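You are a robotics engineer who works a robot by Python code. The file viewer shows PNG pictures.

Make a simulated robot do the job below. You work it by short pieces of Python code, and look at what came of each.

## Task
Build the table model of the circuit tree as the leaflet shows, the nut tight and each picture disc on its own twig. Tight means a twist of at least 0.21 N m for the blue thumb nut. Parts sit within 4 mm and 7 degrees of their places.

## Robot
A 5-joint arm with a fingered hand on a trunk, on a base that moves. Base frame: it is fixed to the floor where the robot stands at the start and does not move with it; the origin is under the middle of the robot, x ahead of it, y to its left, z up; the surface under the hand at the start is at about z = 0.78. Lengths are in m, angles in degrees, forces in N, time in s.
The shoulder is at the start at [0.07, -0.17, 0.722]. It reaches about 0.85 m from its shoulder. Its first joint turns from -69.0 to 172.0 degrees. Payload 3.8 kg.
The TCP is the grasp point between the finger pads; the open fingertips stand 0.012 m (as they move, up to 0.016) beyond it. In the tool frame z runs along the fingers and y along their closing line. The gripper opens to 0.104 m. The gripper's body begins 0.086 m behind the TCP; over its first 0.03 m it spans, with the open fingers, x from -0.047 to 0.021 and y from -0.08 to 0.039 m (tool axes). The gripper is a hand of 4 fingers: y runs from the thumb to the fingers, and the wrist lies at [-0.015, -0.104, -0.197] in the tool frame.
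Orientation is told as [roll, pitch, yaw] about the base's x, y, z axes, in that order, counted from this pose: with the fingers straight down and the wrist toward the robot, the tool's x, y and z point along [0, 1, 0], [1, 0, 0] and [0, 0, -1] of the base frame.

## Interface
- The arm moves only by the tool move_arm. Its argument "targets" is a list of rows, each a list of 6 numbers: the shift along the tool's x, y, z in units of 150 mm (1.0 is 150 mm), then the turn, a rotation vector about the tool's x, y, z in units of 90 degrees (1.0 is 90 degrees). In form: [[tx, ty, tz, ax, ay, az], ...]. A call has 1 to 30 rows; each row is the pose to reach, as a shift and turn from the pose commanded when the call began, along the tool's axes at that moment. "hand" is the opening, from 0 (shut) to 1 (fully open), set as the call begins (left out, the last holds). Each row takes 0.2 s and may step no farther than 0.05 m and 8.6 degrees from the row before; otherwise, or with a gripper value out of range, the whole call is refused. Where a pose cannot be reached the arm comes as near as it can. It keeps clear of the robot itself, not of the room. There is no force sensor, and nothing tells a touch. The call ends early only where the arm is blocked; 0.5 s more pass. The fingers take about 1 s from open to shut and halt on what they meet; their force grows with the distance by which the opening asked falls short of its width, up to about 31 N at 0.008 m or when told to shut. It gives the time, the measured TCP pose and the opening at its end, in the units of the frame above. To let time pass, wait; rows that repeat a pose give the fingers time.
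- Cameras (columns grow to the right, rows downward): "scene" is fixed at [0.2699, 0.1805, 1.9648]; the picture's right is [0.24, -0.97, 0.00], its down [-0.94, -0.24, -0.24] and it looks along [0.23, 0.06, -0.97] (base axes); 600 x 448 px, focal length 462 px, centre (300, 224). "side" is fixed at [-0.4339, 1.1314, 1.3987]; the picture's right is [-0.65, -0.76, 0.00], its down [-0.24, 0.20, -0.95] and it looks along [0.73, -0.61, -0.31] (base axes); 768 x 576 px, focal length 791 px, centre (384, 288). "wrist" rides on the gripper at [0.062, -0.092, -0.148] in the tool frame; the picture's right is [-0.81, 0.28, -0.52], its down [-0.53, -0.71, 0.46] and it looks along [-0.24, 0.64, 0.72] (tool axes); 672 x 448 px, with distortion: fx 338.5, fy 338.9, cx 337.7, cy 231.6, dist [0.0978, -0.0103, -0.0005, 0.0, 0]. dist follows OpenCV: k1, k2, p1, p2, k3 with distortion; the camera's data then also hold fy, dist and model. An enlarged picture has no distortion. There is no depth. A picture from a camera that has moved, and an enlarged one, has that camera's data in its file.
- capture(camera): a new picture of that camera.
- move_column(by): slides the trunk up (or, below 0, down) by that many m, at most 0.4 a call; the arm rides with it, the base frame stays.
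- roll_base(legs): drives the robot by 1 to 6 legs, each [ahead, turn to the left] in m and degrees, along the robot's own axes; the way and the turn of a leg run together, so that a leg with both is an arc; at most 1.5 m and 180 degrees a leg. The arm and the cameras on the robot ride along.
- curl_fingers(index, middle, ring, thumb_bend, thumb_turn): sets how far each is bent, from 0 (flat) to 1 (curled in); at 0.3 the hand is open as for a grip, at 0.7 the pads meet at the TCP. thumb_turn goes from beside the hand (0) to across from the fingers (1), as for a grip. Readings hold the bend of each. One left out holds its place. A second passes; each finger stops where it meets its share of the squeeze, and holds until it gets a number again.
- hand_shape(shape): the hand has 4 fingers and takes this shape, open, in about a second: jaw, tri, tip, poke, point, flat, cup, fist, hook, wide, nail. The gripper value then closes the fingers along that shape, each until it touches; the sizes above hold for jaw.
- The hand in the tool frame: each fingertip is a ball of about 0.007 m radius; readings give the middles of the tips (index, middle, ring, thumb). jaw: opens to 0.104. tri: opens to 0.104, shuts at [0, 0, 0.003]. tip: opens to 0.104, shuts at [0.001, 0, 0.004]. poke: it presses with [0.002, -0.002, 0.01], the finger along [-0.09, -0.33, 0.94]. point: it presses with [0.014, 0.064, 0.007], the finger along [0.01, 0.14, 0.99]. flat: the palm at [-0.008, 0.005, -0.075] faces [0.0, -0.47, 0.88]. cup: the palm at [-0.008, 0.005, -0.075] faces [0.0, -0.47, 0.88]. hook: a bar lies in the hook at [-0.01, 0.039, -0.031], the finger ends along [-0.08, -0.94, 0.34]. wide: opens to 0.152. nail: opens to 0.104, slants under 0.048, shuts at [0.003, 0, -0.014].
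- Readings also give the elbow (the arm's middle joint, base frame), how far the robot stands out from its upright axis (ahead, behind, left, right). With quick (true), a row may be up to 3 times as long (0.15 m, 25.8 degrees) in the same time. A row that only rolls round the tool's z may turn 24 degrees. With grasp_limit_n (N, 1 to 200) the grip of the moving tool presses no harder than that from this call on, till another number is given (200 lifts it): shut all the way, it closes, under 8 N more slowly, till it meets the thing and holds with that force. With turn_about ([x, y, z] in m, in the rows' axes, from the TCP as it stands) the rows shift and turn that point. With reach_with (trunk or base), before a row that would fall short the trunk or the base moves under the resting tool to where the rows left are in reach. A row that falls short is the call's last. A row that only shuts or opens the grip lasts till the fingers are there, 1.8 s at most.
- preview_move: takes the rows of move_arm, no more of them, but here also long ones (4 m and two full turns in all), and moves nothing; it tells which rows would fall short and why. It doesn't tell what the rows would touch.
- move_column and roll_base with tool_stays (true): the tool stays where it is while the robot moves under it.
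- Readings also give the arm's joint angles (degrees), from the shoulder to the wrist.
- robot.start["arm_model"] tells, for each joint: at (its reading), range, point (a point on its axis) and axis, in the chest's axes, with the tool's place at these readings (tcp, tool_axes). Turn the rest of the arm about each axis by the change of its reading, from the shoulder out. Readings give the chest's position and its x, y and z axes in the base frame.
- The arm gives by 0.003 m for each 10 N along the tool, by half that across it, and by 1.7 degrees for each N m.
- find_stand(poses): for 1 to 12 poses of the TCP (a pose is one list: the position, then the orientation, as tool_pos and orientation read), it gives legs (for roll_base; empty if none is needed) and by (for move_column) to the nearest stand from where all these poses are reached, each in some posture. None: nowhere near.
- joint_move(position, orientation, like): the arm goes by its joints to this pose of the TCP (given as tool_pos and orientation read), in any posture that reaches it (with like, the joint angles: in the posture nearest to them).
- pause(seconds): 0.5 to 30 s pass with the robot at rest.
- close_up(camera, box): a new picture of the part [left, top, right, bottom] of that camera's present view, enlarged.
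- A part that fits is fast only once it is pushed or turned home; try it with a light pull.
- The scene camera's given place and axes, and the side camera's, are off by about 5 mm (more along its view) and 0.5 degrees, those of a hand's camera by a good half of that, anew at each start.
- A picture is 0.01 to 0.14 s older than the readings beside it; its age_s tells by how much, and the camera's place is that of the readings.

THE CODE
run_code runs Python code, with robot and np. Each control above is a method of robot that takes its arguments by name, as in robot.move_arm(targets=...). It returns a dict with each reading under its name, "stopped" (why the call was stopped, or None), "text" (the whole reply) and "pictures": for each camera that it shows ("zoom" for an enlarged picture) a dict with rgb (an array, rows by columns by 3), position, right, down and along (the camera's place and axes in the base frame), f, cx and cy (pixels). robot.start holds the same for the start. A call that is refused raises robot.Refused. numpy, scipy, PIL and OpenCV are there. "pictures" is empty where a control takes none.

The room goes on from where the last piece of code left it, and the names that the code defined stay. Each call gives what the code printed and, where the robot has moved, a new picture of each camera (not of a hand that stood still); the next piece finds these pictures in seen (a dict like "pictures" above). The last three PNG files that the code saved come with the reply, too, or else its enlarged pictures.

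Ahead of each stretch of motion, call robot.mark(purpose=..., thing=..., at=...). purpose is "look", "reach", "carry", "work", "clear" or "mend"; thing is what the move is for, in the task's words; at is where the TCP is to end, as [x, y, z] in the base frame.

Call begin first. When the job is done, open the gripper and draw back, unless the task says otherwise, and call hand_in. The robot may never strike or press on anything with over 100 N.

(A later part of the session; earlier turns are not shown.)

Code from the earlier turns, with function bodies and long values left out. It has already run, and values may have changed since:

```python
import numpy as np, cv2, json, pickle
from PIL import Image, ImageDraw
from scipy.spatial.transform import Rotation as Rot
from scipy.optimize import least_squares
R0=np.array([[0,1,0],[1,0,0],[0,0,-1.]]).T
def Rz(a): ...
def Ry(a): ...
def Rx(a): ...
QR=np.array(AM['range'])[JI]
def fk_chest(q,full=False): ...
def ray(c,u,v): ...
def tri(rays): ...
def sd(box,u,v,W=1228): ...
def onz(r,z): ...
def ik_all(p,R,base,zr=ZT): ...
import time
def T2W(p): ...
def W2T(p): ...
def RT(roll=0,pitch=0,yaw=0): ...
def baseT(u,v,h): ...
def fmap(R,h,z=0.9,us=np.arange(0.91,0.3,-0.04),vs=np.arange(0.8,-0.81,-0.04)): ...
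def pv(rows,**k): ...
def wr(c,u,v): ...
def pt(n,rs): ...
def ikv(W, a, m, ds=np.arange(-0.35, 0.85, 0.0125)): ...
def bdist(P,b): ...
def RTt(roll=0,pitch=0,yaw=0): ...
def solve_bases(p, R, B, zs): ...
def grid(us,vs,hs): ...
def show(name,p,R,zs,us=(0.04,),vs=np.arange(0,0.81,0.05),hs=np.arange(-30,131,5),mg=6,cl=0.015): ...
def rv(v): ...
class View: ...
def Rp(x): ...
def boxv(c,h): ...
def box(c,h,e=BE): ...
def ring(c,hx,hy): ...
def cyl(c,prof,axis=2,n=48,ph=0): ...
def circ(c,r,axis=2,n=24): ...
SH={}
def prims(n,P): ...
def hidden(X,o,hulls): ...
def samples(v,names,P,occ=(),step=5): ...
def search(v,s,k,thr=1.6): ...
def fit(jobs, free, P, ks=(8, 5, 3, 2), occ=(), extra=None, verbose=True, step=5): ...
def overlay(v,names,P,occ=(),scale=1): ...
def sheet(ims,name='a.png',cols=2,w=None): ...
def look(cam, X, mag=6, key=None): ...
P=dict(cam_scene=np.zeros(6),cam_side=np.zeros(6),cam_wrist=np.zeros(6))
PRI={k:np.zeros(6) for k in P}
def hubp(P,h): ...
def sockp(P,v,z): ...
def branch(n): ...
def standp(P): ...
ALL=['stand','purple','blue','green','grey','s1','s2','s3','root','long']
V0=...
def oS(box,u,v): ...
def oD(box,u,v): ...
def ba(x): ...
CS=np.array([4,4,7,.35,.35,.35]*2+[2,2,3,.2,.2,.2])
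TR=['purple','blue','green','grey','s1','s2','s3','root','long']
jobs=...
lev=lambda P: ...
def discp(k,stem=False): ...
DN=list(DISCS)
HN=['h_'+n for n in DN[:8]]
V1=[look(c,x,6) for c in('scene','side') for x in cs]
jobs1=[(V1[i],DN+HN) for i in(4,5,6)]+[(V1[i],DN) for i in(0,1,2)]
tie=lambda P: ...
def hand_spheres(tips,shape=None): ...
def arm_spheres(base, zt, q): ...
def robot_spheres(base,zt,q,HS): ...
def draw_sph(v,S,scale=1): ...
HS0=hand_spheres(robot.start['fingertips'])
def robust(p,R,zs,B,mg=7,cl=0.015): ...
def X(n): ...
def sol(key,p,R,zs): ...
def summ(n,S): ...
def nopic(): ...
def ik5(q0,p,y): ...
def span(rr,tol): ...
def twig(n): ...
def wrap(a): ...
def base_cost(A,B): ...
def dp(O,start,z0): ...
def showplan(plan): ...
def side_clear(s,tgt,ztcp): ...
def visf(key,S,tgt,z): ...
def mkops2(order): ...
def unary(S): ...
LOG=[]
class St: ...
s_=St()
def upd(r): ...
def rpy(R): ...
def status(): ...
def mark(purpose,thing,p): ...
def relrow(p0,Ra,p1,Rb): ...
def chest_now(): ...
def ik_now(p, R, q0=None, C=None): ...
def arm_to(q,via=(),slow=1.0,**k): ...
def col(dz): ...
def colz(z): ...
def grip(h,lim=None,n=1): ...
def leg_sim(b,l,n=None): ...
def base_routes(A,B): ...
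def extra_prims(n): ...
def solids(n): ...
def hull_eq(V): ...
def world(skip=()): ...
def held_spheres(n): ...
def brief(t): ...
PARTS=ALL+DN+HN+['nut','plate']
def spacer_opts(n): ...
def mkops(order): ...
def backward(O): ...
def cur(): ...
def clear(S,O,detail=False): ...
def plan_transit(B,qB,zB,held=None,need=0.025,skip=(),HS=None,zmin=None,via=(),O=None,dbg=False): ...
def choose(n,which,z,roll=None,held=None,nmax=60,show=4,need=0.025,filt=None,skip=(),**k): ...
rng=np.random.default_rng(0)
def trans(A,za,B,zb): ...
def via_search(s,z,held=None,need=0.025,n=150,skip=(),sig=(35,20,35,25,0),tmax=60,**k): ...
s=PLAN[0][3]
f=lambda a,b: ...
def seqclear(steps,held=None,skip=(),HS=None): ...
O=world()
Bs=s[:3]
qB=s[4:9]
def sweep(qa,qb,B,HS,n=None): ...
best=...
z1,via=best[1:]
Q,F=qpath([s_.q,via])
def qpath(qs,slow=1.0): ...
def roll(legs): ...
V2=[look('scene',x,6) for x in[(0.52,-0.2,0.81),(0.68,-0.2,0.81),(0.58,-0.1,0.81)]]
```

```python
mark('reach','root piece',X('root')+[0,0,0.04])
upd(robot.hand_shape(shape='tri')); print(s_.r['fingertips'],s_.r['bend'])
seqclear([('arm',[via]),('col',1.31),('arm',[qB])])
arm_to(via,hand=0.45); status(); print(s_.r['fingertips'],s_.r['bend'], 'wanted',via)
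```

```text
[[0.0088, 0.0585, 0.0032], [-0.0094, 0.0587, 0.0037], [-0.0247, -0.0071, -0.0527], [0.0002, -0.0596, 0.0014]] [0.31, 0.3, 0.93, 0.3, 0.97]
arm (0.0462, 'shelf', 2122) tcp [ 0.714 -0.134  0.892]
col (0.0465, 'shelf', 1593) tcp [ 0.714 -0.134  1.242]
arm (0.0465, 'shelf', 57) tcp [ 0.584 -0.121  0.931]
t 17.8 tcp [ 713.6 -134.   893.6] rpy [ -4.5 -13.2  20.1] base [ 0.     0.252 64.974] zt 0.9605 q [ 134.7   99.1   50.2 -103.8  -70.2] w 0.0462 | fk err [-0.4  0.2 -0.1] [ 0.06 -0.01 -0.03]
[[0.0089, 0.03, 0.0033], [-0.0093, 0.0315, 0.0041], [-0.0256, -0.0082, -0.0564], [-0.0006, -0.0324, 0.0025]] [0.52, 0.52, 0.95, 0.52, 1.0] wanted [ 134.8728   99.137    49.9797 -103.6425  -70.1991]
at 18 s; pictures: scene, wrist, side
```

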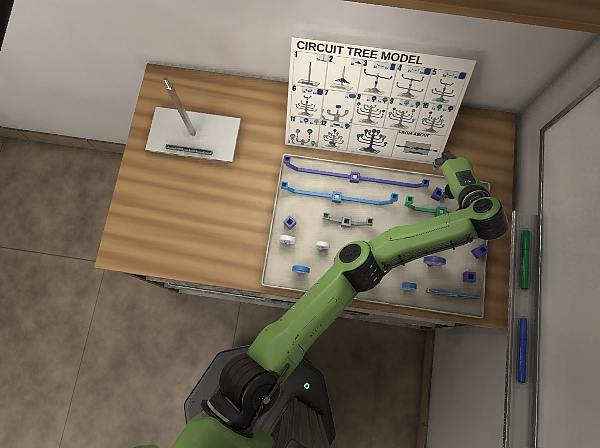

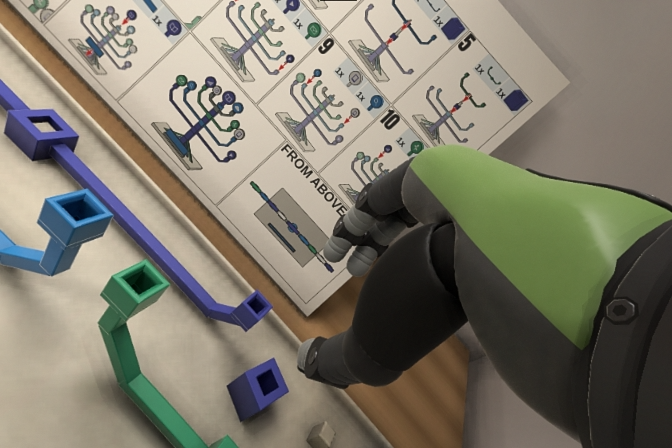

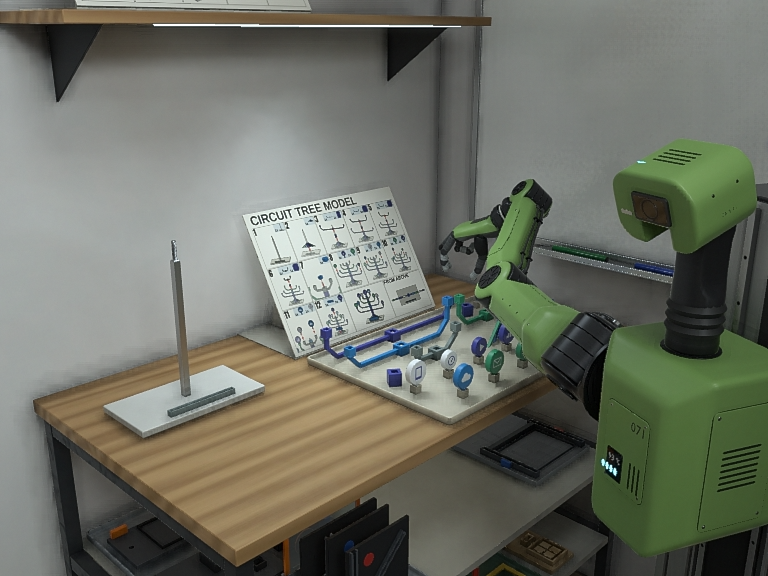

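```python
CAL=[(v,names) for v,names in jobs]+[(v,['long','s3','root','s2','green']) for v in V2]+jobs1
CAL=[(v,list(n),None) for v,n in CAL]
JK=['w0']; P['j_w0']=np.zeros(6); PRI['j_w0']=np.zeros(6)
def wkey():
    k='w%d'%len(JK); JK.append(k); P['j_'+k]=np.zeros(6); PRI['j_'+k]=np.zeros(6); return k
def handmask(v,grow=0.002):
    S=hand_spheres(s_.tips); S=S[:-2]; S=np.column_stack([S[:,:3]@s_.R.T+s_.p,S[:,3]+grow]); m=np.zeros(v.rgb.shape[:2],np.uint8); p,R=v.pose(P)
    A=arm_spheres(s_.base,s_.zt,s_.q)[2]
    for s in (np.vstack([S,A]) if v.cam!='wrist' else S):
        z=(s[:3]-p)@R[:,2]
        if z<0.035: continue
        u,w=v.proj(s[:3],P)[0]; cv2.circle(m,(int(np.clip(u,-9e3,9e3)),int(np.clip(w,-9e3,9e3))),int(v.f*s[3]/z),1,-1)
    v.mask=m; return v
def wviews(boxes):
    k=wkey(); return [handmask(View('wrist',robot.close_up(camera='wrist',box=b)['pictures']['zoom'],k)) for b in boxes]
W1=wviews([[0,90,210,230],[60,240,300,400],[130,308,340,448]])
CALW=[(v,['purple','blue','green','s2']) for v in W1]
Rg=RTt(25,0,P['root'][3]); pg=X('root')+[0,0,0.040]
C0=chest_now(); q,zq,e=ik_now(pg,Rg,qB); print(q,zq,e)
col(0.925-zq); status()
W2=wviews([[0,224,336,448],[170,224,506,448]])
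q,zq,e=ik_now(pg,Rg,qB); seqclear([('arm',[q])])
arm_to(q); status()
W3=wviews([[100,180,400,380],[0,248,300,448],[0,60,300,260]])
sheet([overlay(v,TR+DN,P) for v in(W1[1],W2[0],W3[0],W3[1])])
```

```text
[141.2842 124.5678  23.0098 -96.7262 -73.5059] 0.5877762089792502 5.551115123125783e-13
t 22.2 tcp [ 713.8 -133.8 1231.1] rpy [ -4.5 -13.2  20.1] base [-0.     0.253 64.974] zt 1.2976 q [ 134.7   99.1   50.2 -103.8  -70.2] w 0.0462 | fk err [0.2 0.  0.3] [ 0.06 -0.01 -0.03]
arm (0.0527, 'wall', 1034) tcp [ 0.584 -0.124  0.925]
t 24.6 tcp [ 585.8 -123.7  925.8] rpy [24.8  0.1 16.1] base [-0.     0.253 64.974] zt 1.2977 q [141.2 124.4  22.8 -96.4 -73.2] w 0.0462 | fk err [ 0.3 -0.4  0.1] [-0.1  -0.01  0.14]
at 25 s; pictures: scene, wrist, side, a.png
```

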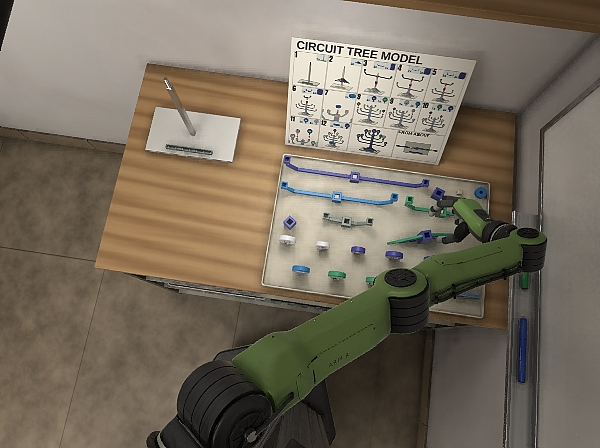

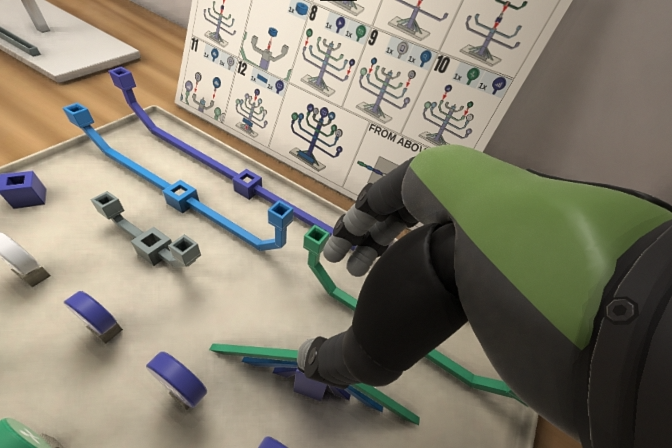

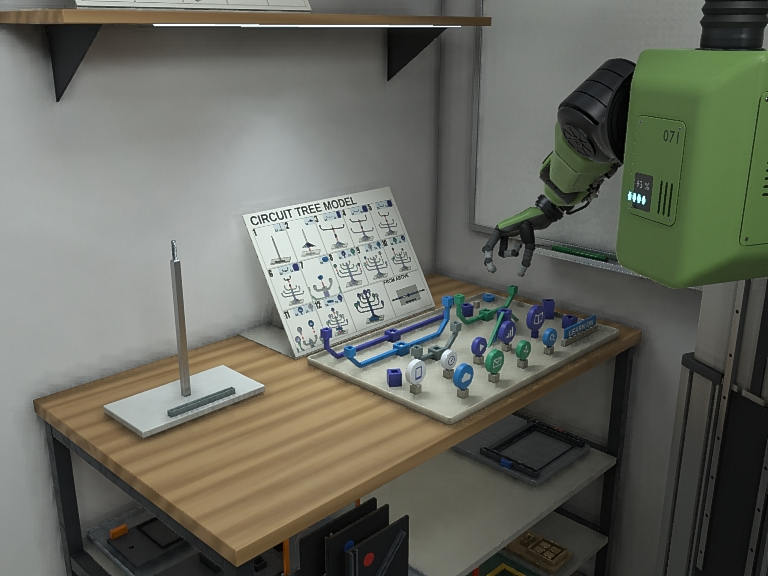

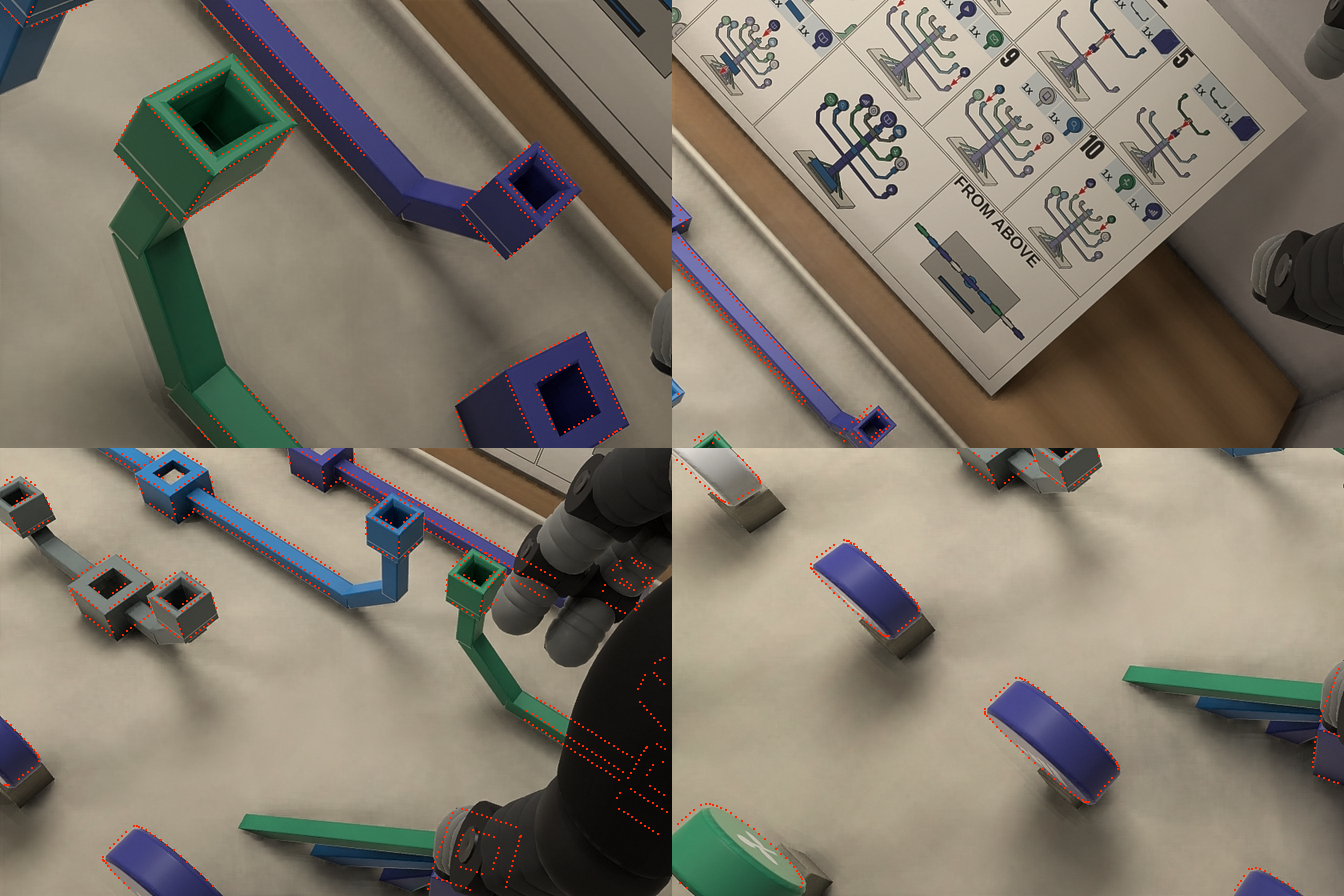

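```python
P['d_leg']=np.array([12,48.5,92,5.0,6.])
def rootp(P):
    a,za,b,zb,w=P['d_leg']; o=hubp(P,P['sp'][2])
    for sg in(1,-1):
        V=np.array([[x*w/2,sg*v,z+dz] for x in(-1,1) for v,z in((a,za),(b,zb)) for dz in(-4,0)]); o.append(('box',V,[(1,3),(5,7),(3,7)]))
    return o
SH['root']=rootp
CALW+=[(W2[0],['purple'])]+[(v,['purple','blue','green','grey','root','play','bars','gauge','s1','stand']) for v in W3]
fit([(V2[2],['root']),(V0[16],['root']),(V0[13],['root']),(W3[0],['root']),(W3[1],['root'])],dict(d_leg=[0,2,3,3,1],root=[.3,.3,0,1,0,0]),P,ks=(8,6,4,2),occ=PARTS)
def calib(extra_jobs=(),ks=(5,3,2),objs=None):
    J=[(v,n) for v,n,_ in CAL]+CALW+list(extra_jobs)
    fr={n:[3,3,3,5,0,0] for n in ALL}; fr.update({'d_'+n:[1]*4 for n in TR[:4]}); fr.update({n:[3,3,3,0,0,0] for n in DN}); fr.update({n:[3,3,0,0,0,0] for n in HN})
    fr.update(cam_scene=CS[:6],cam_side=CS[6:12],cam_wrist=CS[12:],hub=[.3]*3,sock=[.3]*3,bar=[.3]*3,sp=[.5]*3,dd=[.5]*6,d_stand=[1,1,0,.3,0,1,1,1,1,1]); fr.update({'j_'+k:[.45]*3+[.07]*3 for k in JK})
    return fit(J,fr,P,ks=ks,occ=PARTS,extra=lambda P:np.r_[lev(P),tie(P)],verbose=['stand','root','purple','cloud','cam_scene','cam_side','cam_wrist','hub','sock','sp','dd','d_stand']+['j_'+k for k in JK],step=8)
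t=time.time(); calib(); print(time.time()-t); nopic()
```

```text
samples 926 inliers 705 rms 0.48
   d_leg [12.   49.67 91.73 -0.39  6.22] sd [0.34 0.45 0.37 0.09]
   root [ 583.93 -123.28  783.61   16.03    0.      0.  ] sd [0.06 0.07 0.05]
samples 13903 inliers 13055 rms 0.37
   stand [783.02 522.46 793.56  -0.03   0.     0.  ] sd [0.77 0.66 0.21 0.08]
   purple [722.78  71.36 783.82  -0.07   0.     0.  ] sd [0.52 0.54 0.14 0.07]
   root [ 583.6  -122.64  783.82   15.92    0.      0.  ] sd [0.54 0.51 0.14 0.08]
   cloud [452.77 176.72 822.6    0.08   0.     0.  ] sd [0.54 0.53 0.16]
   cam_scene [-4.52 -0.09  5.68  0.19  0.16 -0.03] sd [0.91 0.91 0.83 0.04 0.04 0.07]
   cam_side [-0.89  6.24 -2.61  0.13 -0.01 -0.09] sd [1.79 0.57 1.12 0.02 0.07 0.03]
   cam_wrist [ 0.42  0.25 -0.59  0.03  0.11 -0.18] sd [0.53 0.52 0.49 0.06 0.06 0.06]
   hub [23.94 12.53 19.75] sd [0.04 0.07 0.07]
   sock [15.96 11.52 16.9 ] sd [0.04 0.07 0.08]
   sp [24.8  39.75 49.91] sd [0.09 0.24 0.16]
   dd [17.8  21.81 26.79 12.27 14.46 15.1 ] sd [0.05 0.05 0.1  0.06 0.07 0.09]
   d_stand [129.45 239.2   12.    11.92 243.   275.16 -50.22   8.77 123.57  11.  ] sd [0.16 0.26 0.06 0.27 0.16 0.2  0.65 0.11]
   j_w0 [-0.15 -0.09  0.15 -0.02  0.02  0.01] sd [0.31 0.32 0.3  0.05 0.05 0.04]
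   j_w1 [ 0.31  0.06 -0.51 -0.02  0.05  0.01] sd [0.29 0.29 0.31 0.05 0.05 0.04]
   j_w2 [ 0.06 -0.02  0.02 -0.01 -0.01  0.  ] sd [0.4  0.41 0.45 0.06 0.05 0.07]
   j_w3 [-0.08 -0.09  0.44  0.02 -0.05 -0.04] sd [0.3  0.31 0.34 0.05 0.05 0.04]
30.98038363456726
at 25 s; pictures: a.png
```

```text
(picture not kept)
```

```python
def hs_world(HS=None):
    HS=hand_spheres(s_.tips) if HS is None else HS
    return np.column_stack([HS[:,:3]@s_.R.T+s_.p,HS[:,3]])
c=s_.p+s_.R@[0,-0.01,-0.05]
va,vb=look('side',c,7),look('scene',c,6)
sheet([Image.fromarray(va.rgb),draw_sph(va,hs_world()),Image.fromarray(vb.rgb),draw_sph(vb,hs_world())],w=700)
def at_pose(p,R,tips=None):
    HS=hand_spheres(s_.tips if tips is None else tips); return np.column_stack([HS[:,:3]@R.T+p,HS[:,3]])
Rg=RTt(25,0,P['root'][3]); pg=X('root')+Rz(P['root'][3])@[0,-0.0015,0.042]
print(clear(at_pose(pg,Rg),world(),True))
```

```text
{'root': (0.0108, 9), 'book': (0.0077, 35)}
at 25 s; pictures: a.png
```

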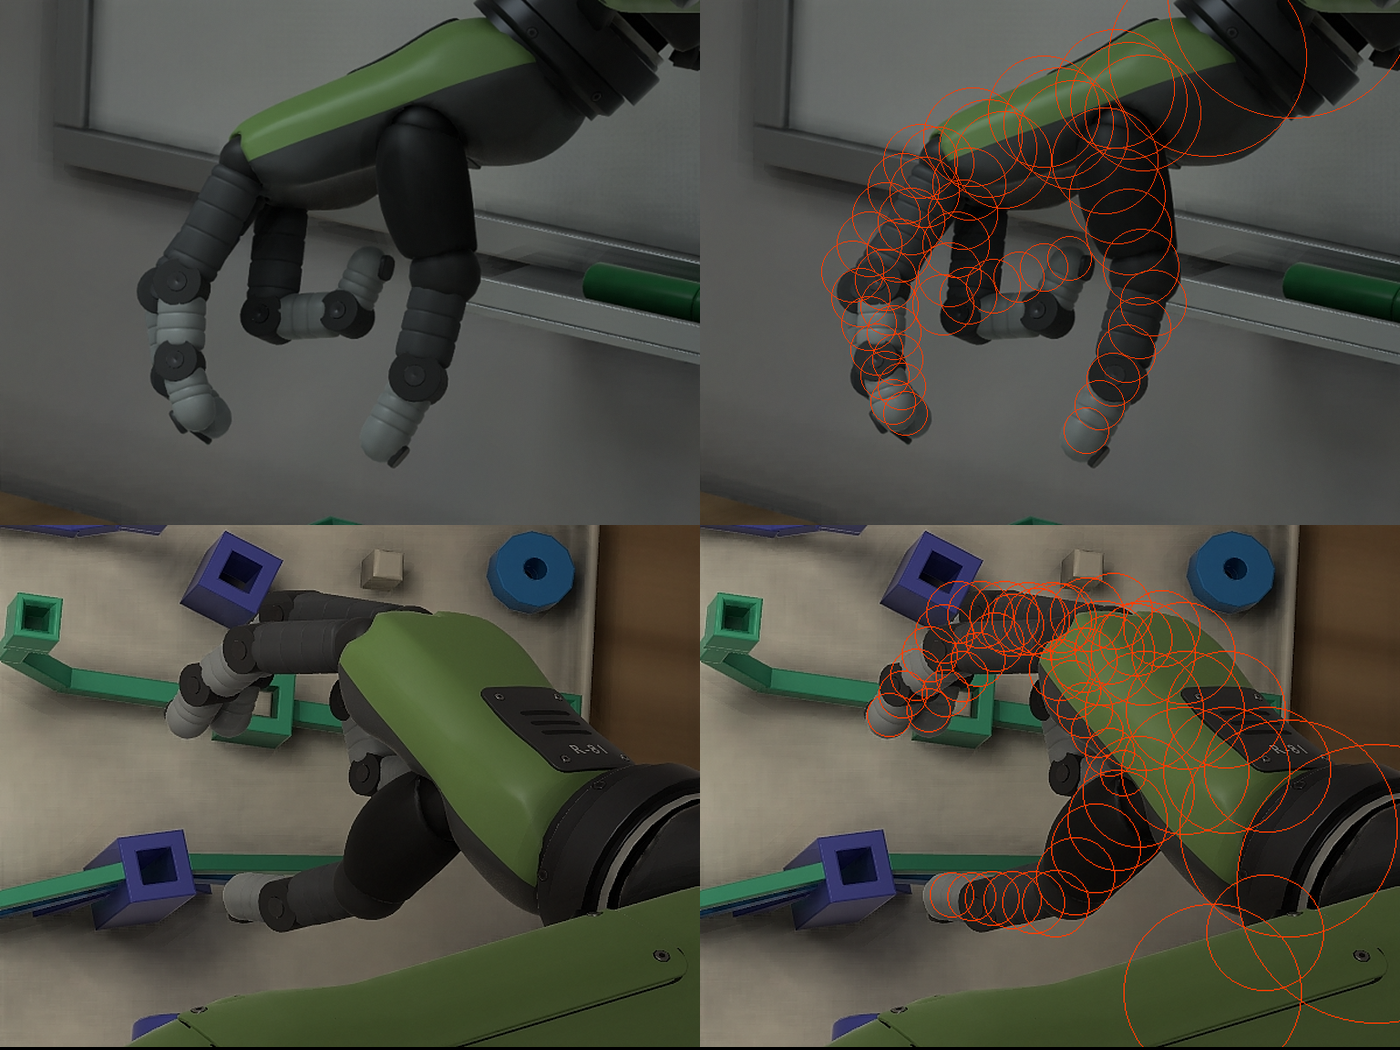

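```python
def hand_spheres(tips,shape=None):
    S=[]; tips=np.array(tips)
    K=np.array([[0.010,0.034,-0.074],[-0.012,0.036,-0.078],[-0.032,0.031,-0.076]])
    def seg(a,b,r0,r1,n=4): 
        for t in np.linspace(0,1,n): S.append([*(a+(b-a)*t),r0+(r1-r0)*t])
    def finger(a,b,l,side,rs):
        # three links with equal bends
        d=b-a; L=np.linalg.norm(d); e=d/L; n=np.cross(e,[1,0,0])*side; n/=np.linalg.norm(n); ks=np.linspace(0,1.7,60)
        x=l[0]+l[1]*np.cos(ks)+l[2]*np.cos(1.75*ks); y=l[1]*np.sin(ks)+l[2]*np.sin(1.75*ks); i=np.argmin(abs(np.hypot(x,y)-L)); k=ks[i]; a0=np.arctan2(y[i],x[i])
        p1=a+l[0]*(e*np.cos(a0)+n*np.sin(a0)); p2=p1+l[1]*(e*np.cos(a0-k)+n*np.sin(a0-k))
        seg(a,p1,rs[0],rs[1],5); seg(p1,p2,rs[1],rs[2]); seg(p2,b,rs[2],rs[3],3)
    for k,t,l in zip(K,tips[:3],([0.041,0.024,0.019],[0.044,0.026,0.019],[0.040,0.025,0.019])): finger(k,t,l,1,[0.0105,0.0095,0.0085,0.0072])
    finger(np.array([0.0,-0.022,-0.085]),tips[3]+[0,0,0.0008],[0.043,0.032,0.020],-1,[0.018,0.012,0.0095,0.0083])
    for x in(0.004,-0.013,-0.030):
        for y,z,r in((0.022,-0.087,0.016),(0.0,-0.098,0.018),(-0.022,-0.108,0.019)): S.append([x,y,z,r])
    S+=[[-0.013,-0.045,-0.125,0.032],[-0.015,-0.068,-0.149,0.04],[0.066,-0.098,-0.156,0.024],[0.04,-0.082,-0.155,0.016]]
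    return np.array(S)
im=draw_sph(va,hs_world()); print(clear(at_pose(pg,Rg),world(),True))
def fine(p,R,**k):
    q,z,e=ik_now(p,R); assert e<0.3,e
    F0=fk_chest(s_.q); F1=fk_chest(q)
    if np.linalg.norm(F1[0]-F0[0])<0.04 and np.abs(q-s_.q).max()<6: upd(robot.move_arm(targets=[relrow(*F0,*F1)],**k))
    else: arm_to(q,**k)
mark('reach','root piece',pg)
fine(pg,Rg); status()
colz(pg[2]); status()
vw=look('wrist',X('root')+[0,0,0.045],4); vs=look('side',pg,8)
sheet([im.resize((672,504)),overlay(vw,['root'],P),overlay(vs,['root'],P).resize((672,504))])
```

```text
{'root': (0.0108, 11), 'book': (0.0088, 44)}
t 25.1 tcp [ 584.8 -124.6  926.7] rpy [25.   0.  16.1] base [-0.     0.253 64.974] zt 1.2977 q [141.4 124.5  23.2 -96.8 -73.4] w 0.0462 | fk err [ 0.7 -1.1  0.9] [0.01 0.06 0.06]
t 26.9 tcp [ 584.8 -124.6  825.4] rpy [25.2  0.  15.9] base [-0.     0.252 64.974] zt 1.1963 q [141.5 124.4  23.6 -97.3 -73.1] w 0.0462 | fk err [ 0.7 -0.3 -1.1] [-0.08  0.06 -0.05]
at 27 s; pictures: scene, wrist, side, a.png
```

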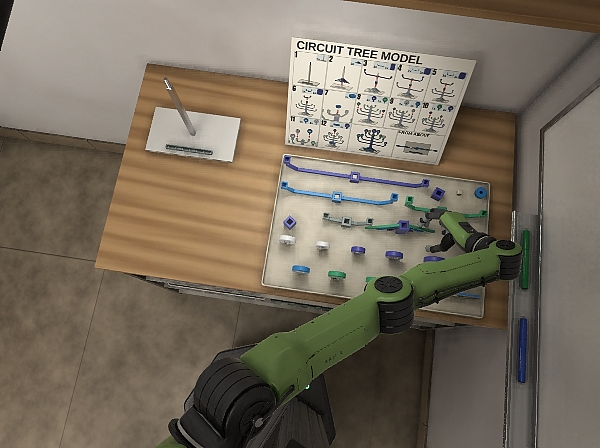

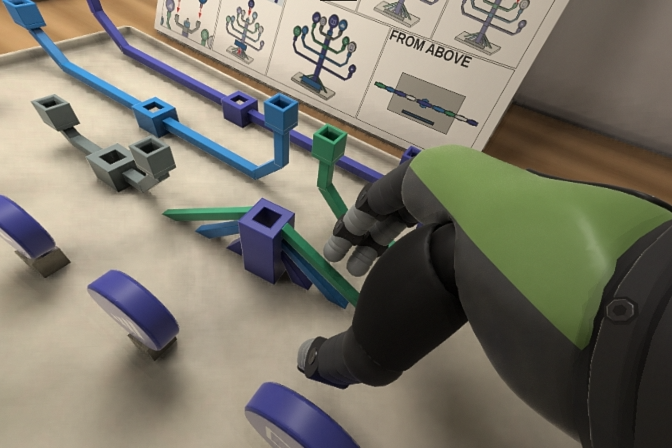

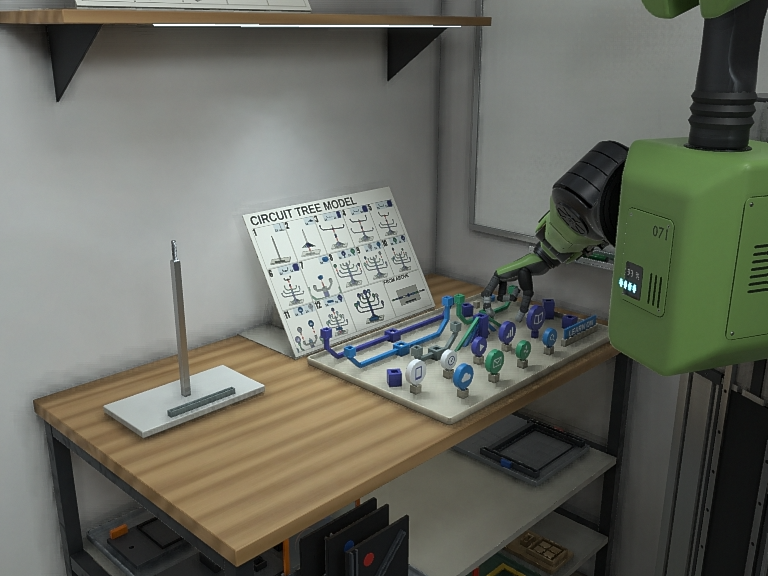

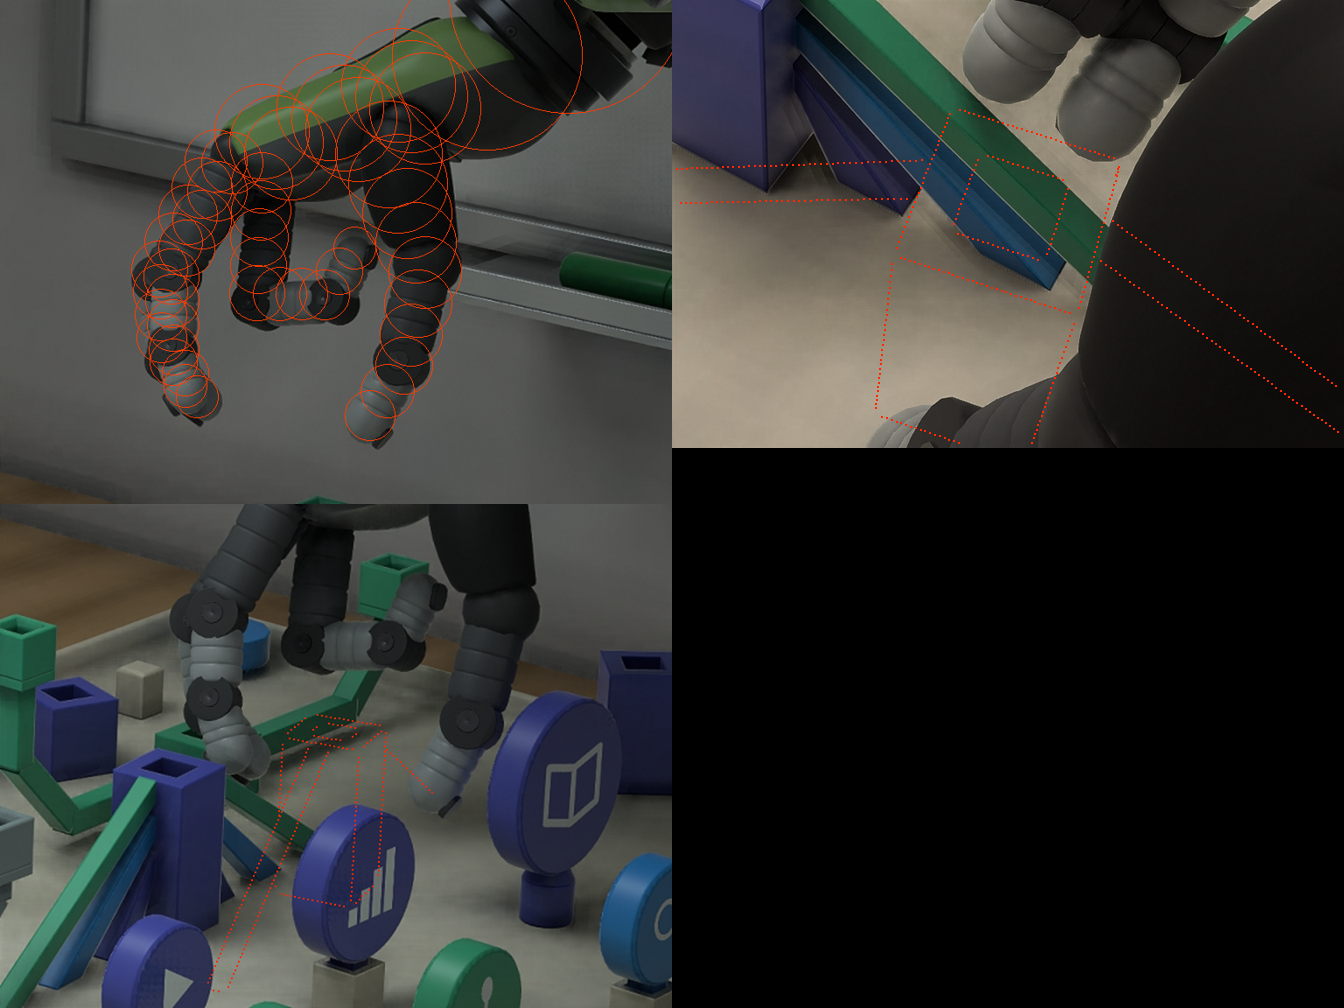

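```python
print(s_.r['text'])
for l in LOG[-4:]: print(l['time_s'],l['tool_pos'],l['orientation'],l['joint angles'],l['chest position'],l['fingertips'])
vb=look('scene',(0.6,-0.09,0.82),5); vs=look('side',(0.6,-0.09,0.82),6); vw=look('wrist',(0.59,-0.07,0.82),2.5)
vl=look('side',(0.53,-0.28,0.95),6)
oth=[n for n in PARTS if n!='root']
sheet([overlay(vb,oth,P),overlay(vs,oth,P),overlay(vw,oth,P),Image.fromarray(look('scene',(0.53,-0.28,0.95),5).rgb)],w=700)
```

```text
time_s: 26.9
tool_pos: [0.5942, -0.0669, 0.8254]
orientation: [25.2, 0.0, 21.5]
width: 0.0462
shape: tri
bend: [0.52, 0.52, 0.95, 0.52, 1.0]
fingertips: [[0.0096, 0.031, 0.0037], [-0.0093, 0.0315, 0.0041], [-0.0256, -0.0082, -0.0564], [-0.0006, -0.0324, 0.0025]]
joint angles: [141.5, 124.4, 0.0, 23.6, 0.0, -97.3, -73.1]
elbow: [0.3764, 0.0343, 1.0624]
trunk travel left (down, up): [-0.649, 0.291]
robot x, y, heading: [-0.0259, 0.2503, 70.5]
stands out: [0.272, 0.299, 0.309, 0.765]
chest position: [-0.0249, 0.2504, 1.1963]
chest axes: [[0.3326, 0.9431, 0.0001], [-0.9431, 0.3326, -0.0001], [-0.0001, 0.0, 1.0]]
22.2 [0.7234, -0.0635, 1.2311] [-4.5, -13.2, 25.7] [134.7, 99.1, 0.0, 50.2, 0.0, -103.8, -70.2] [-0.0249, 0.2515, 1.2976] [[0.0089, 0.03, 0.0033], [-0.0093, 0.0315, 0.0041], [-0.0256, -0.0082, -0.0564], [-0.0006, -0.0324, 0.0025]]
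24.6 [0.5951, -0.0659, 0.9258] [24.8, 0.1, 21.7] [141.2, 124.4, 0.0, 22.8, 0.0, -96.4, -73.2] [-0.025, 0.2516, 1.2977] [[0.0089, 0.03, 0.0033], [-0.0093, 0.0315, 0.0041], [-0.0256, -0.0082, -0.0564], [-0.0006, -0.0324, 0.0025]]
25.1 [0.5942, -0.0669, 0.9267] [25.0, 0.0, 21.7] [141.4, 124.5, 0.0, 23.2, 0.0, -96.8, -73.4] [-0.0251, 0.2515, 1.2977] [[0.0089, 0.03, 0.0033], [-0.0093, 0.0315, 0.0041], [-0.0256, -0.0082, -0.0564], [-0.0006, -0.0324, 0.0025]]
26.9 [0.5942, -0.0669, 0.8254] [25.2, 0.0, 21.5] [141.5, 124.4, 0.0, 23.6, 0.0, -97.3, -73.1] [-0.0249, 0.2504, 1.1963] [[0.0096, 0.031, 0.0037], [-0.0093, 0.0315, 0.0041], [-0.0256, -0.0082, -0.0564], [-0.0006, -0.0324, 0.0025]]
at 27 s; pictures: a.png
```

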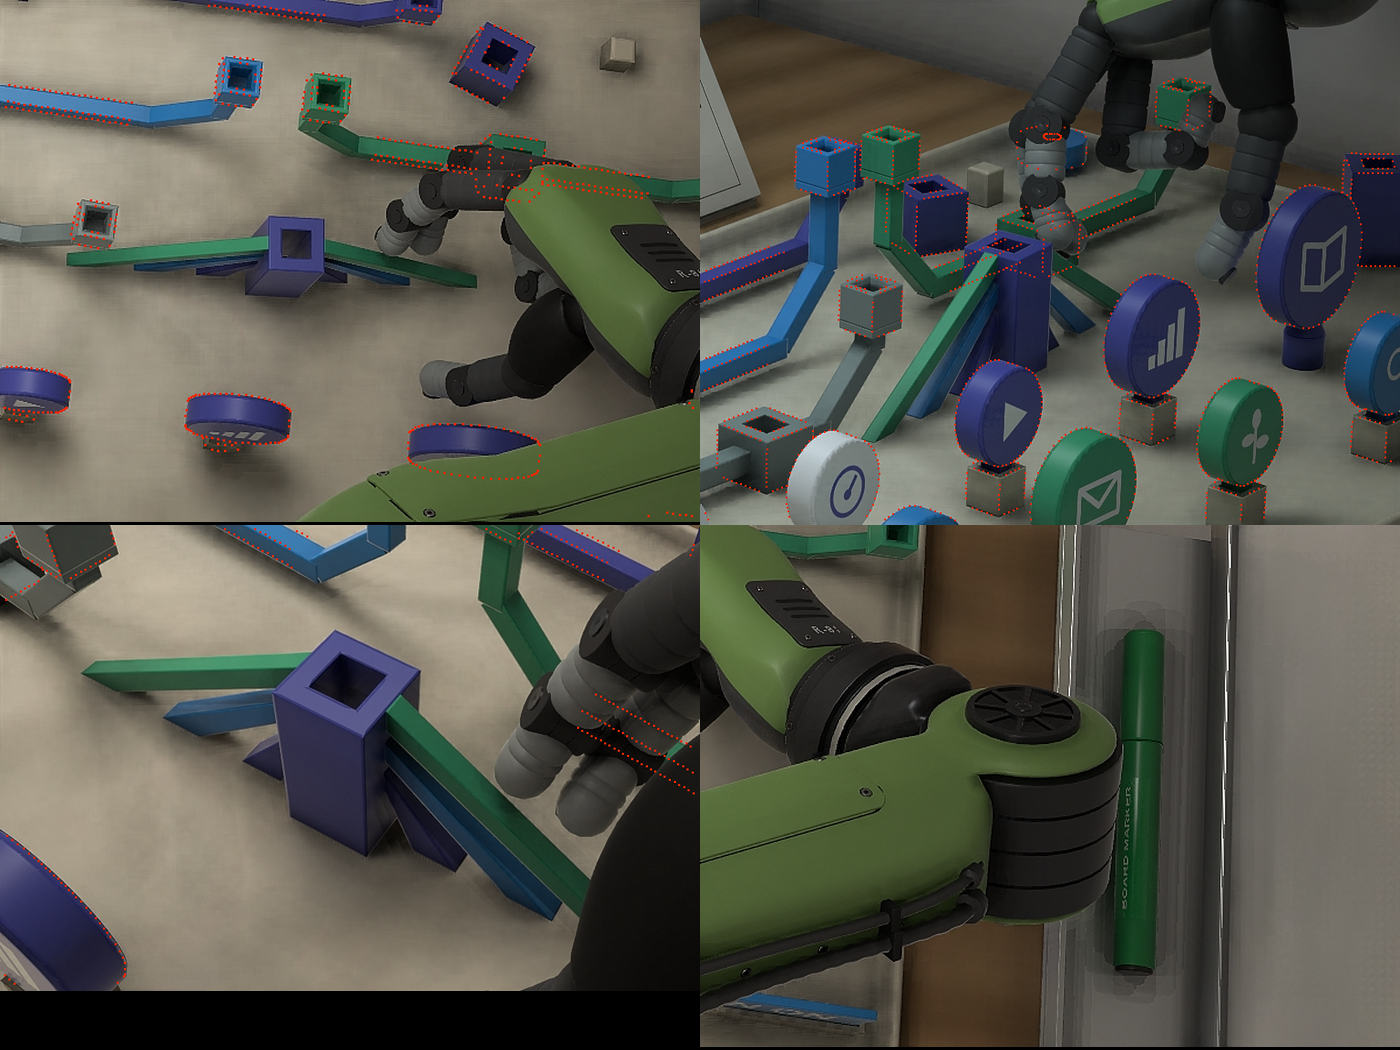

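```python
ROOT0=P['root'].copy()
p1,_=tri([vb.ray(296*600/700,243*600/700,P),vs.ray((1004-700)*768/700,245*768/700,P)]); print(p1)
P['root']=np.array([p1[0]*1e3,p1[1]*1e3,783.8,3,0,0]); k=wkey(); vw.key=k
for v in(vb,vs,vw): handmask(v)
fit([(v,['root']) for v in(vb,vs,vw)],dict(root=[3,3,0,8,0,0]),P,ks=(10,7,4,2),occ=PARTS)
def stray(q,base,dz,wrot):
    p0,R0_,_=arm_spheres(base,1.0,q)
    def f(x):
        p,R,_=arm_spheres(base,1.0,x); return np.r_[p-p0-[0,0,dz],Rot.from_matrix(R@R0_.T).as_rotvec()*wrot]
    s=least_squares(f,q); p,R,_=arm_spheres(base,1.0,s.x); return np.round((p-p0)*1e3,1),np.round(np.degrees(Rot.from_matrix(R@R0_.T).as_rotvec()),1),np.round(s.x-q,1)
for dz in(-0.03,0.03):
    for w in(0.1,0.3,3): print(dz,w,stray(s_.q,s_.base,dz,w))
for dz in (-0.005,-0.01,-0.02,-0.03,0.01,0.03): print(dz,robot.preview_move(targets=[relrow(s_.p,s_.R,s_.p+[0,0,dz],s_.R)])['would fall short'])
nopic()
```

```text
[ 0.6013 -0.0634  0.8333]
samples 794 inliers 634 rms 0.56
   root [600.27 -63.89 783.8    5.05   0.     0.  ] sd [0.05 0.07 0.07]
-0.03 0.1 (array([ -0.6,   1.1, -29.6]), array([-1.5, -0.2, -0.9]), array([ 0.2,  1.6, -4. ,  5.9, -1.8]))
-0.03 0.3 (array([ -2.5,   4.4, -28.3]), array([-0.7, -0.1, -0.4]), array([ 0.4,  1.7, -3.7,  4.7, -1.8]))
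-0.03 3 (array([ -3.9,   6.9, -27.4]), array([-0., -0., -0.]), array([ 0.6,  1.7, -3.5,  3.9, -1.8]))
0.03 0.1 (array([ 0.4, -0.9, 29.8]), array([1.2, 0.1, 0.6]), array([-0.1, -1.7,  4.2, -5.5,  1.8]))
0.03 0.3 (array([ 1.8, -3.6, 29.3]), array([0.5, 0. , 0.3]), array([-0.4, -1.7,  4. , -4.7,  1.8]))
0.03 3 (array([ 2.8, -5.6, 28.9]), array([0., 0., 0.]), array([-0.6, -1.7,  3.8, -4.1,  1.8]))
Traceback (most recent call last):
  File "code44", line 14, in <module>
    for dz in (-0.005,-0.01,-0.02,-0.03,0.01,0.03): print(dz,robot.preview_move(targets=[relrow(s_.p,s_.R,s_.p+[0,0,dz],s_.R)])['would fall short'])
                                                             ~~~~~~~~~~~~~~~~~~~~~~~~~~~~~~~~~~~~~~~~~~~~~~~~~~~~~~~~~~~~~~~~~~^^^^^^^^^^^^^^^^^^^^
KeyError: 'would fall short'
at 27 s; pictures: scene, wrist, side
```

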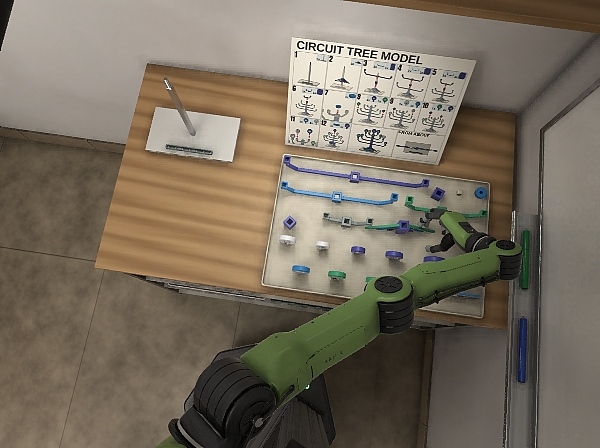

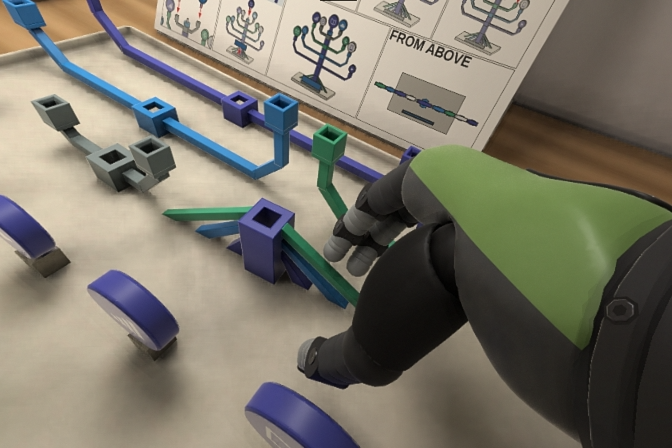

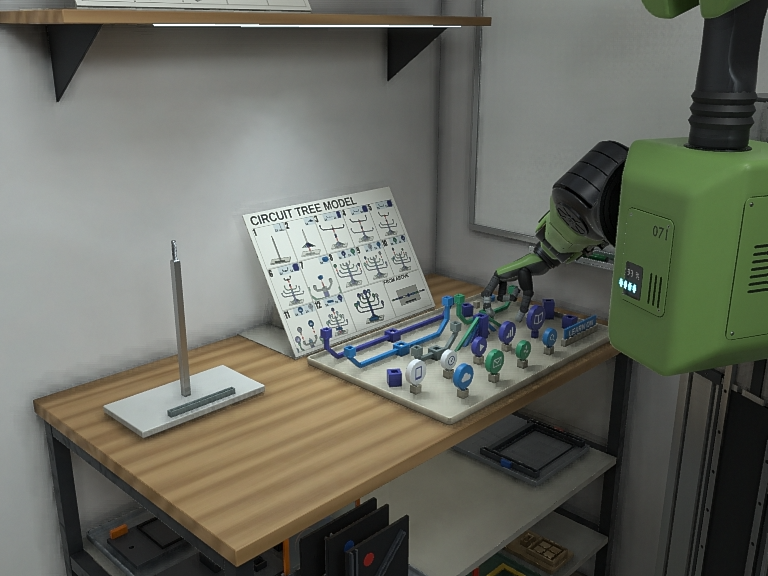

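```python
def root_grip(): return X('root')+Rz(P['root'][3])@[0,-0.0015,0.042],RTt(25,0,P['root'][3])
pg,Rg=root_grip(); d0=s_.zt-s_.p[2]; out=[]
for L in np.arange(0,0.13,0.01):
    for a in np.arange(-16,17,2):
        B=leg_sim(s_.base,[L,a],2)[-1]
        if B[0]>0.045: continue
        for s in solve_bases(pg,Rg,B[None],[0.825,0.9]):
            if s[9]>12: out.append((np.abs(s[4:9]-s_.q).max()+200*abs(s[3]-d0+0.01),L,a,s))
out.sort(key=lambda x:x[0])
for c,L,a,s in out[:5]: print(round(c,1),round(L,2),a,np.round(s,2),d0)
print(clear(at_pose(pg,Rg),world(),True)); nopic()
```

```text
14.4 0.1 0 [  0.04   0.34  64.97   0.38 146.09 127.45  35.09 -98.8  -69.54  16.2    0.08] 0.3708999999999999
15.7 0.09 0 [  0.04   0.33  64.97   0.4  146.84 128.63  30.82 -94.07 -70.86  18.37   0.08] 0.3708999999999999
17.2 0.1 -2 [  0.04   0.34  62.97   0.42 146.17 128.59  26.12 -91.08 -72.04  18.41   0.08] 0.3708999999999999
17.4 0.08 2 [  0.03   0.32  66.97   0.39 147.31 128.42  35.89 -97.52 -69.4   17.48   0.08] 0.3708999999999999
18.2 0.07 4 [   0.03    0.32   68.97    0.36  147.42  127.79   41.58 -101.82  -67.44   13.18    0.08] 0.3708999999999999
{'green': (-0.005, 4), 'root': (0.0118, 11)}
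at 27 s; pictures: a.png
```

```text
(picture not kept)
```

```python
def tips_for(w): return np.array([[0.009,w/2+0.0078,0.0037],[-0.009,w/2+0.008,0.004],[-0.0256,-0.0082,-0.0564],[-0.0003,-w/2-0.009,0.0027]])
O=world()
for w in(0.024,0.032,0.036):
    for h in(0.042,0.045):
        for r in (25,32):
          for pi in(0,-5):
            R=RTt(r,pi,P['root'][3]); p=X('root')+Rz(P['root'][3])@[0,-0.0015,h]
            S=at_pose(p,R,tips_for(w)); print(w,h,r,pi,clear(np.vstack([S+[0,0,z,0] for z in np.arange(0,0.05,0.004)]),[o for o in O if o[0]!='root'])[:2])
# the real index finger outline from two cameras
c=s_.p+s_.R@[0.005,0.04,-0.025]; va,vb=look('side',c,12),look('scene',c,10)
sheet([draw_sph(va,hs_world()[:24]),draw_sph(vb,hs_world()[:24])],w=700)
```

```text
0.024 0.042 25 0 (0.0022, 'green')
0.024 0.042 25 -5 (0.0053, 'green')
0.024 0.042 32 0 (0.0018, 'green')
0.024 0.042 32 -5 (0.0049, 'green')
0.024 0.045 25 0 (0.0022, 'green')
0.024 0.045 25 -5 (0.0058, 'green')
0.024 0.045 32 0 (0.0018, 'green')
0.024 0.045 32 -5 (0.0052, 'green')
0.032 0.042 25 0 (-0.0006, 'green')
0.032 0.042 25 -5 (0.0027, 'green')
0.032 0.042 32 0 (-0.001, 'green')
0.032 0.042 32 -5 (0.0021, 'green')
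0.032 0.045 25 0 (-0.0006, 'green')
0.032 0.045 25 -5 (0.0034, 'green')
0.032 0.045 32 0 (-0.001, 'green')
0.032 0.045 32 -5 (0.0027, 'green')
0.036 0.042 25 0 (-0.0016, 'green')
0.036 0.042 25 -5 (0.0017, 'green')
0.036 0.042 32 0 (-0.002, 'green')
0.036 0.042 32 -5 (0.0012, 'green')
0.036 0.045 25 0 (-0.0015, 'green')
0.036 0.045 25 -5 (0.0024, 'green')
0.036 0.045 32 0 (-0.002, 'green')
0.036 0.045 32 -5 (0.0018, 'green')
at 27 s; pictures: a.png
```

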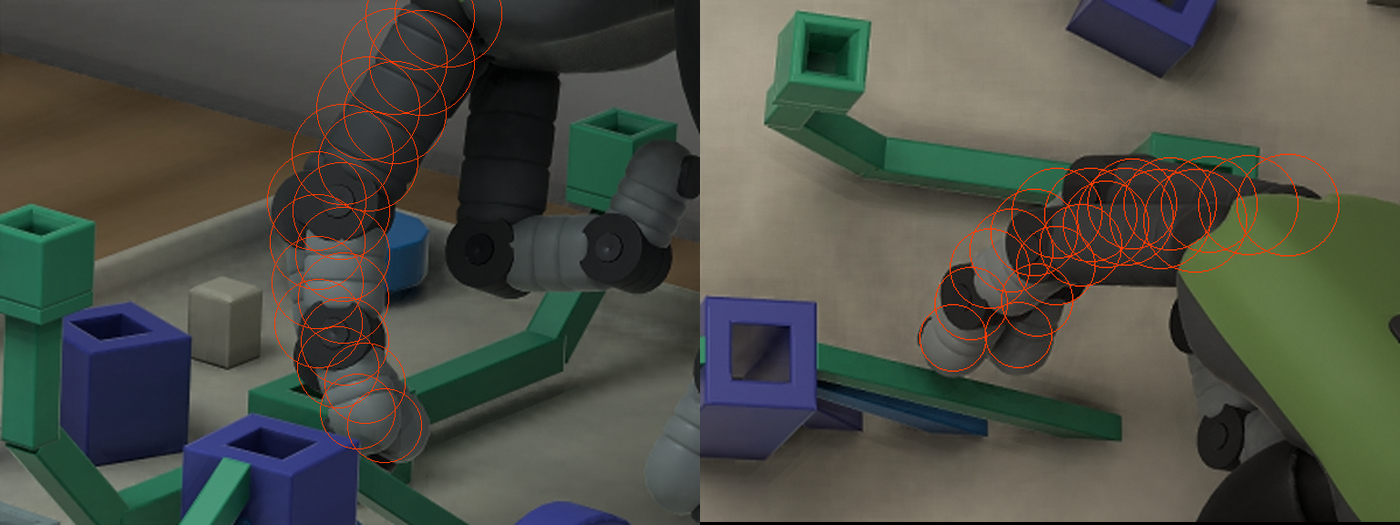

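```python
Rg=Rz(P['root'][3])@Ry(-3)@Rx(25)@R0; pg=X('root')+Rz(P['root'][3])@[-0.0005,-0.0015,0.0435]
B=leg_sim(s_.base,[0.09,0],2)[-1]; S=solve_bases(pg,Rg,B[None],[0.825,0.9]); print(np.round(S,2))
s=S[np.argmin(np.abs(S[:,4:9]-s_.q).max(1))]
z1=0.885+s[3]
seqclear([('col',z1),('base',[[0.09,0]]),('arm',[s[4:9]])]); nopic()
```

```text
[[  0.04   0.33  64.97   0.38 150.28 127.72  38.28 -99.26 -72.33  15.74   0.07]]
col (0.0002, 'root', 34) tcp [ 0.584 -0.124  0.9  ]
base (0.0182, 'blue', 394) tcp [ 0.622 -0.043  0.9  ]
arm (0.0175, 'green', 250) tcp [ 0.6   -0.065  0.885]
at 27 s; pictures: a.png
```

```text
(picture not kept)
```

```python
mark('mend','root piece',pg)
col(z1-s_.zt); status(); print(s_.tips)
roll([[0.09,0]]); status()
q,z,e=ik_now(pg,Rg,s[4:9]); print(q,z,e)
arm_to(q,hand=0.33); status(); print(s_.tips)
k=wkey(); vw=handmask(look('wrist',X('root')+[0,0.03,0.04],2,k)); vb=handmask(look('scene',X('root')+[0,0,0.04],6)); vs=handmask(look('side',X('root')+[0,0,0.05],6))
sheet([overlay(v,TR+DN,P) for v in(vw,vs)],w=672)
```

```text
t 28.3 tcp [ 583.8 -124.3  896.4] rpy [25.3  0.  15.9] base [-0.001  0.253 64.974] zt 1.2690 q [141.5 124.6  23.5 -97.2 -73.2] w 0.0462 | fk err [ 1.3 -0.8 -1. ] [ 0.   -0.01  0.  ]
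[[ 0.0096  0.031   0.0037]
 [-0.0093  0.0315  0.0041]
 [-0.0256 -0.0082 -0.0564]
 [-0.0006 -0.0324  0.0025]]
t 29.8 tcp [621.9 -43.1 896.7] rpy [25.3  0.1 15.7] base [ 0.039  0.333 64.9  ] zt 1.2697 q [141.5 124.5  23.5 -97.1 -73.2] w 0.0462 | fk err [-0.4  0.6 -2. ] [ 0.08  0.18 -0.12]
[150.3432 127.638   38.52   -99.5138 -72.5408] 0.8841879741584462 6.106226635438361e-13
t 30.9 tcp [598.6 -65.1 884.2] rpy [25.  -3.3  5.2] base [ 0.038  0.333 64.9  ] zt 1.2692 q [150.7 127.8  38.9 -99.8 -72.8] w 0.0324 | fk err [ 0.2 -0.1 -0.1] [-0.05  0.02 -0.  ]
[[ 0.009   0.0243  0.0042]
 [-0.0084  0.0243  0.0042]
 [-0.0248 -0.0065 -0.0549]
 [ 0.0001 -0.0242  0.0023]]
at 31 s; pictures: scene, wrist, side, a.png
```

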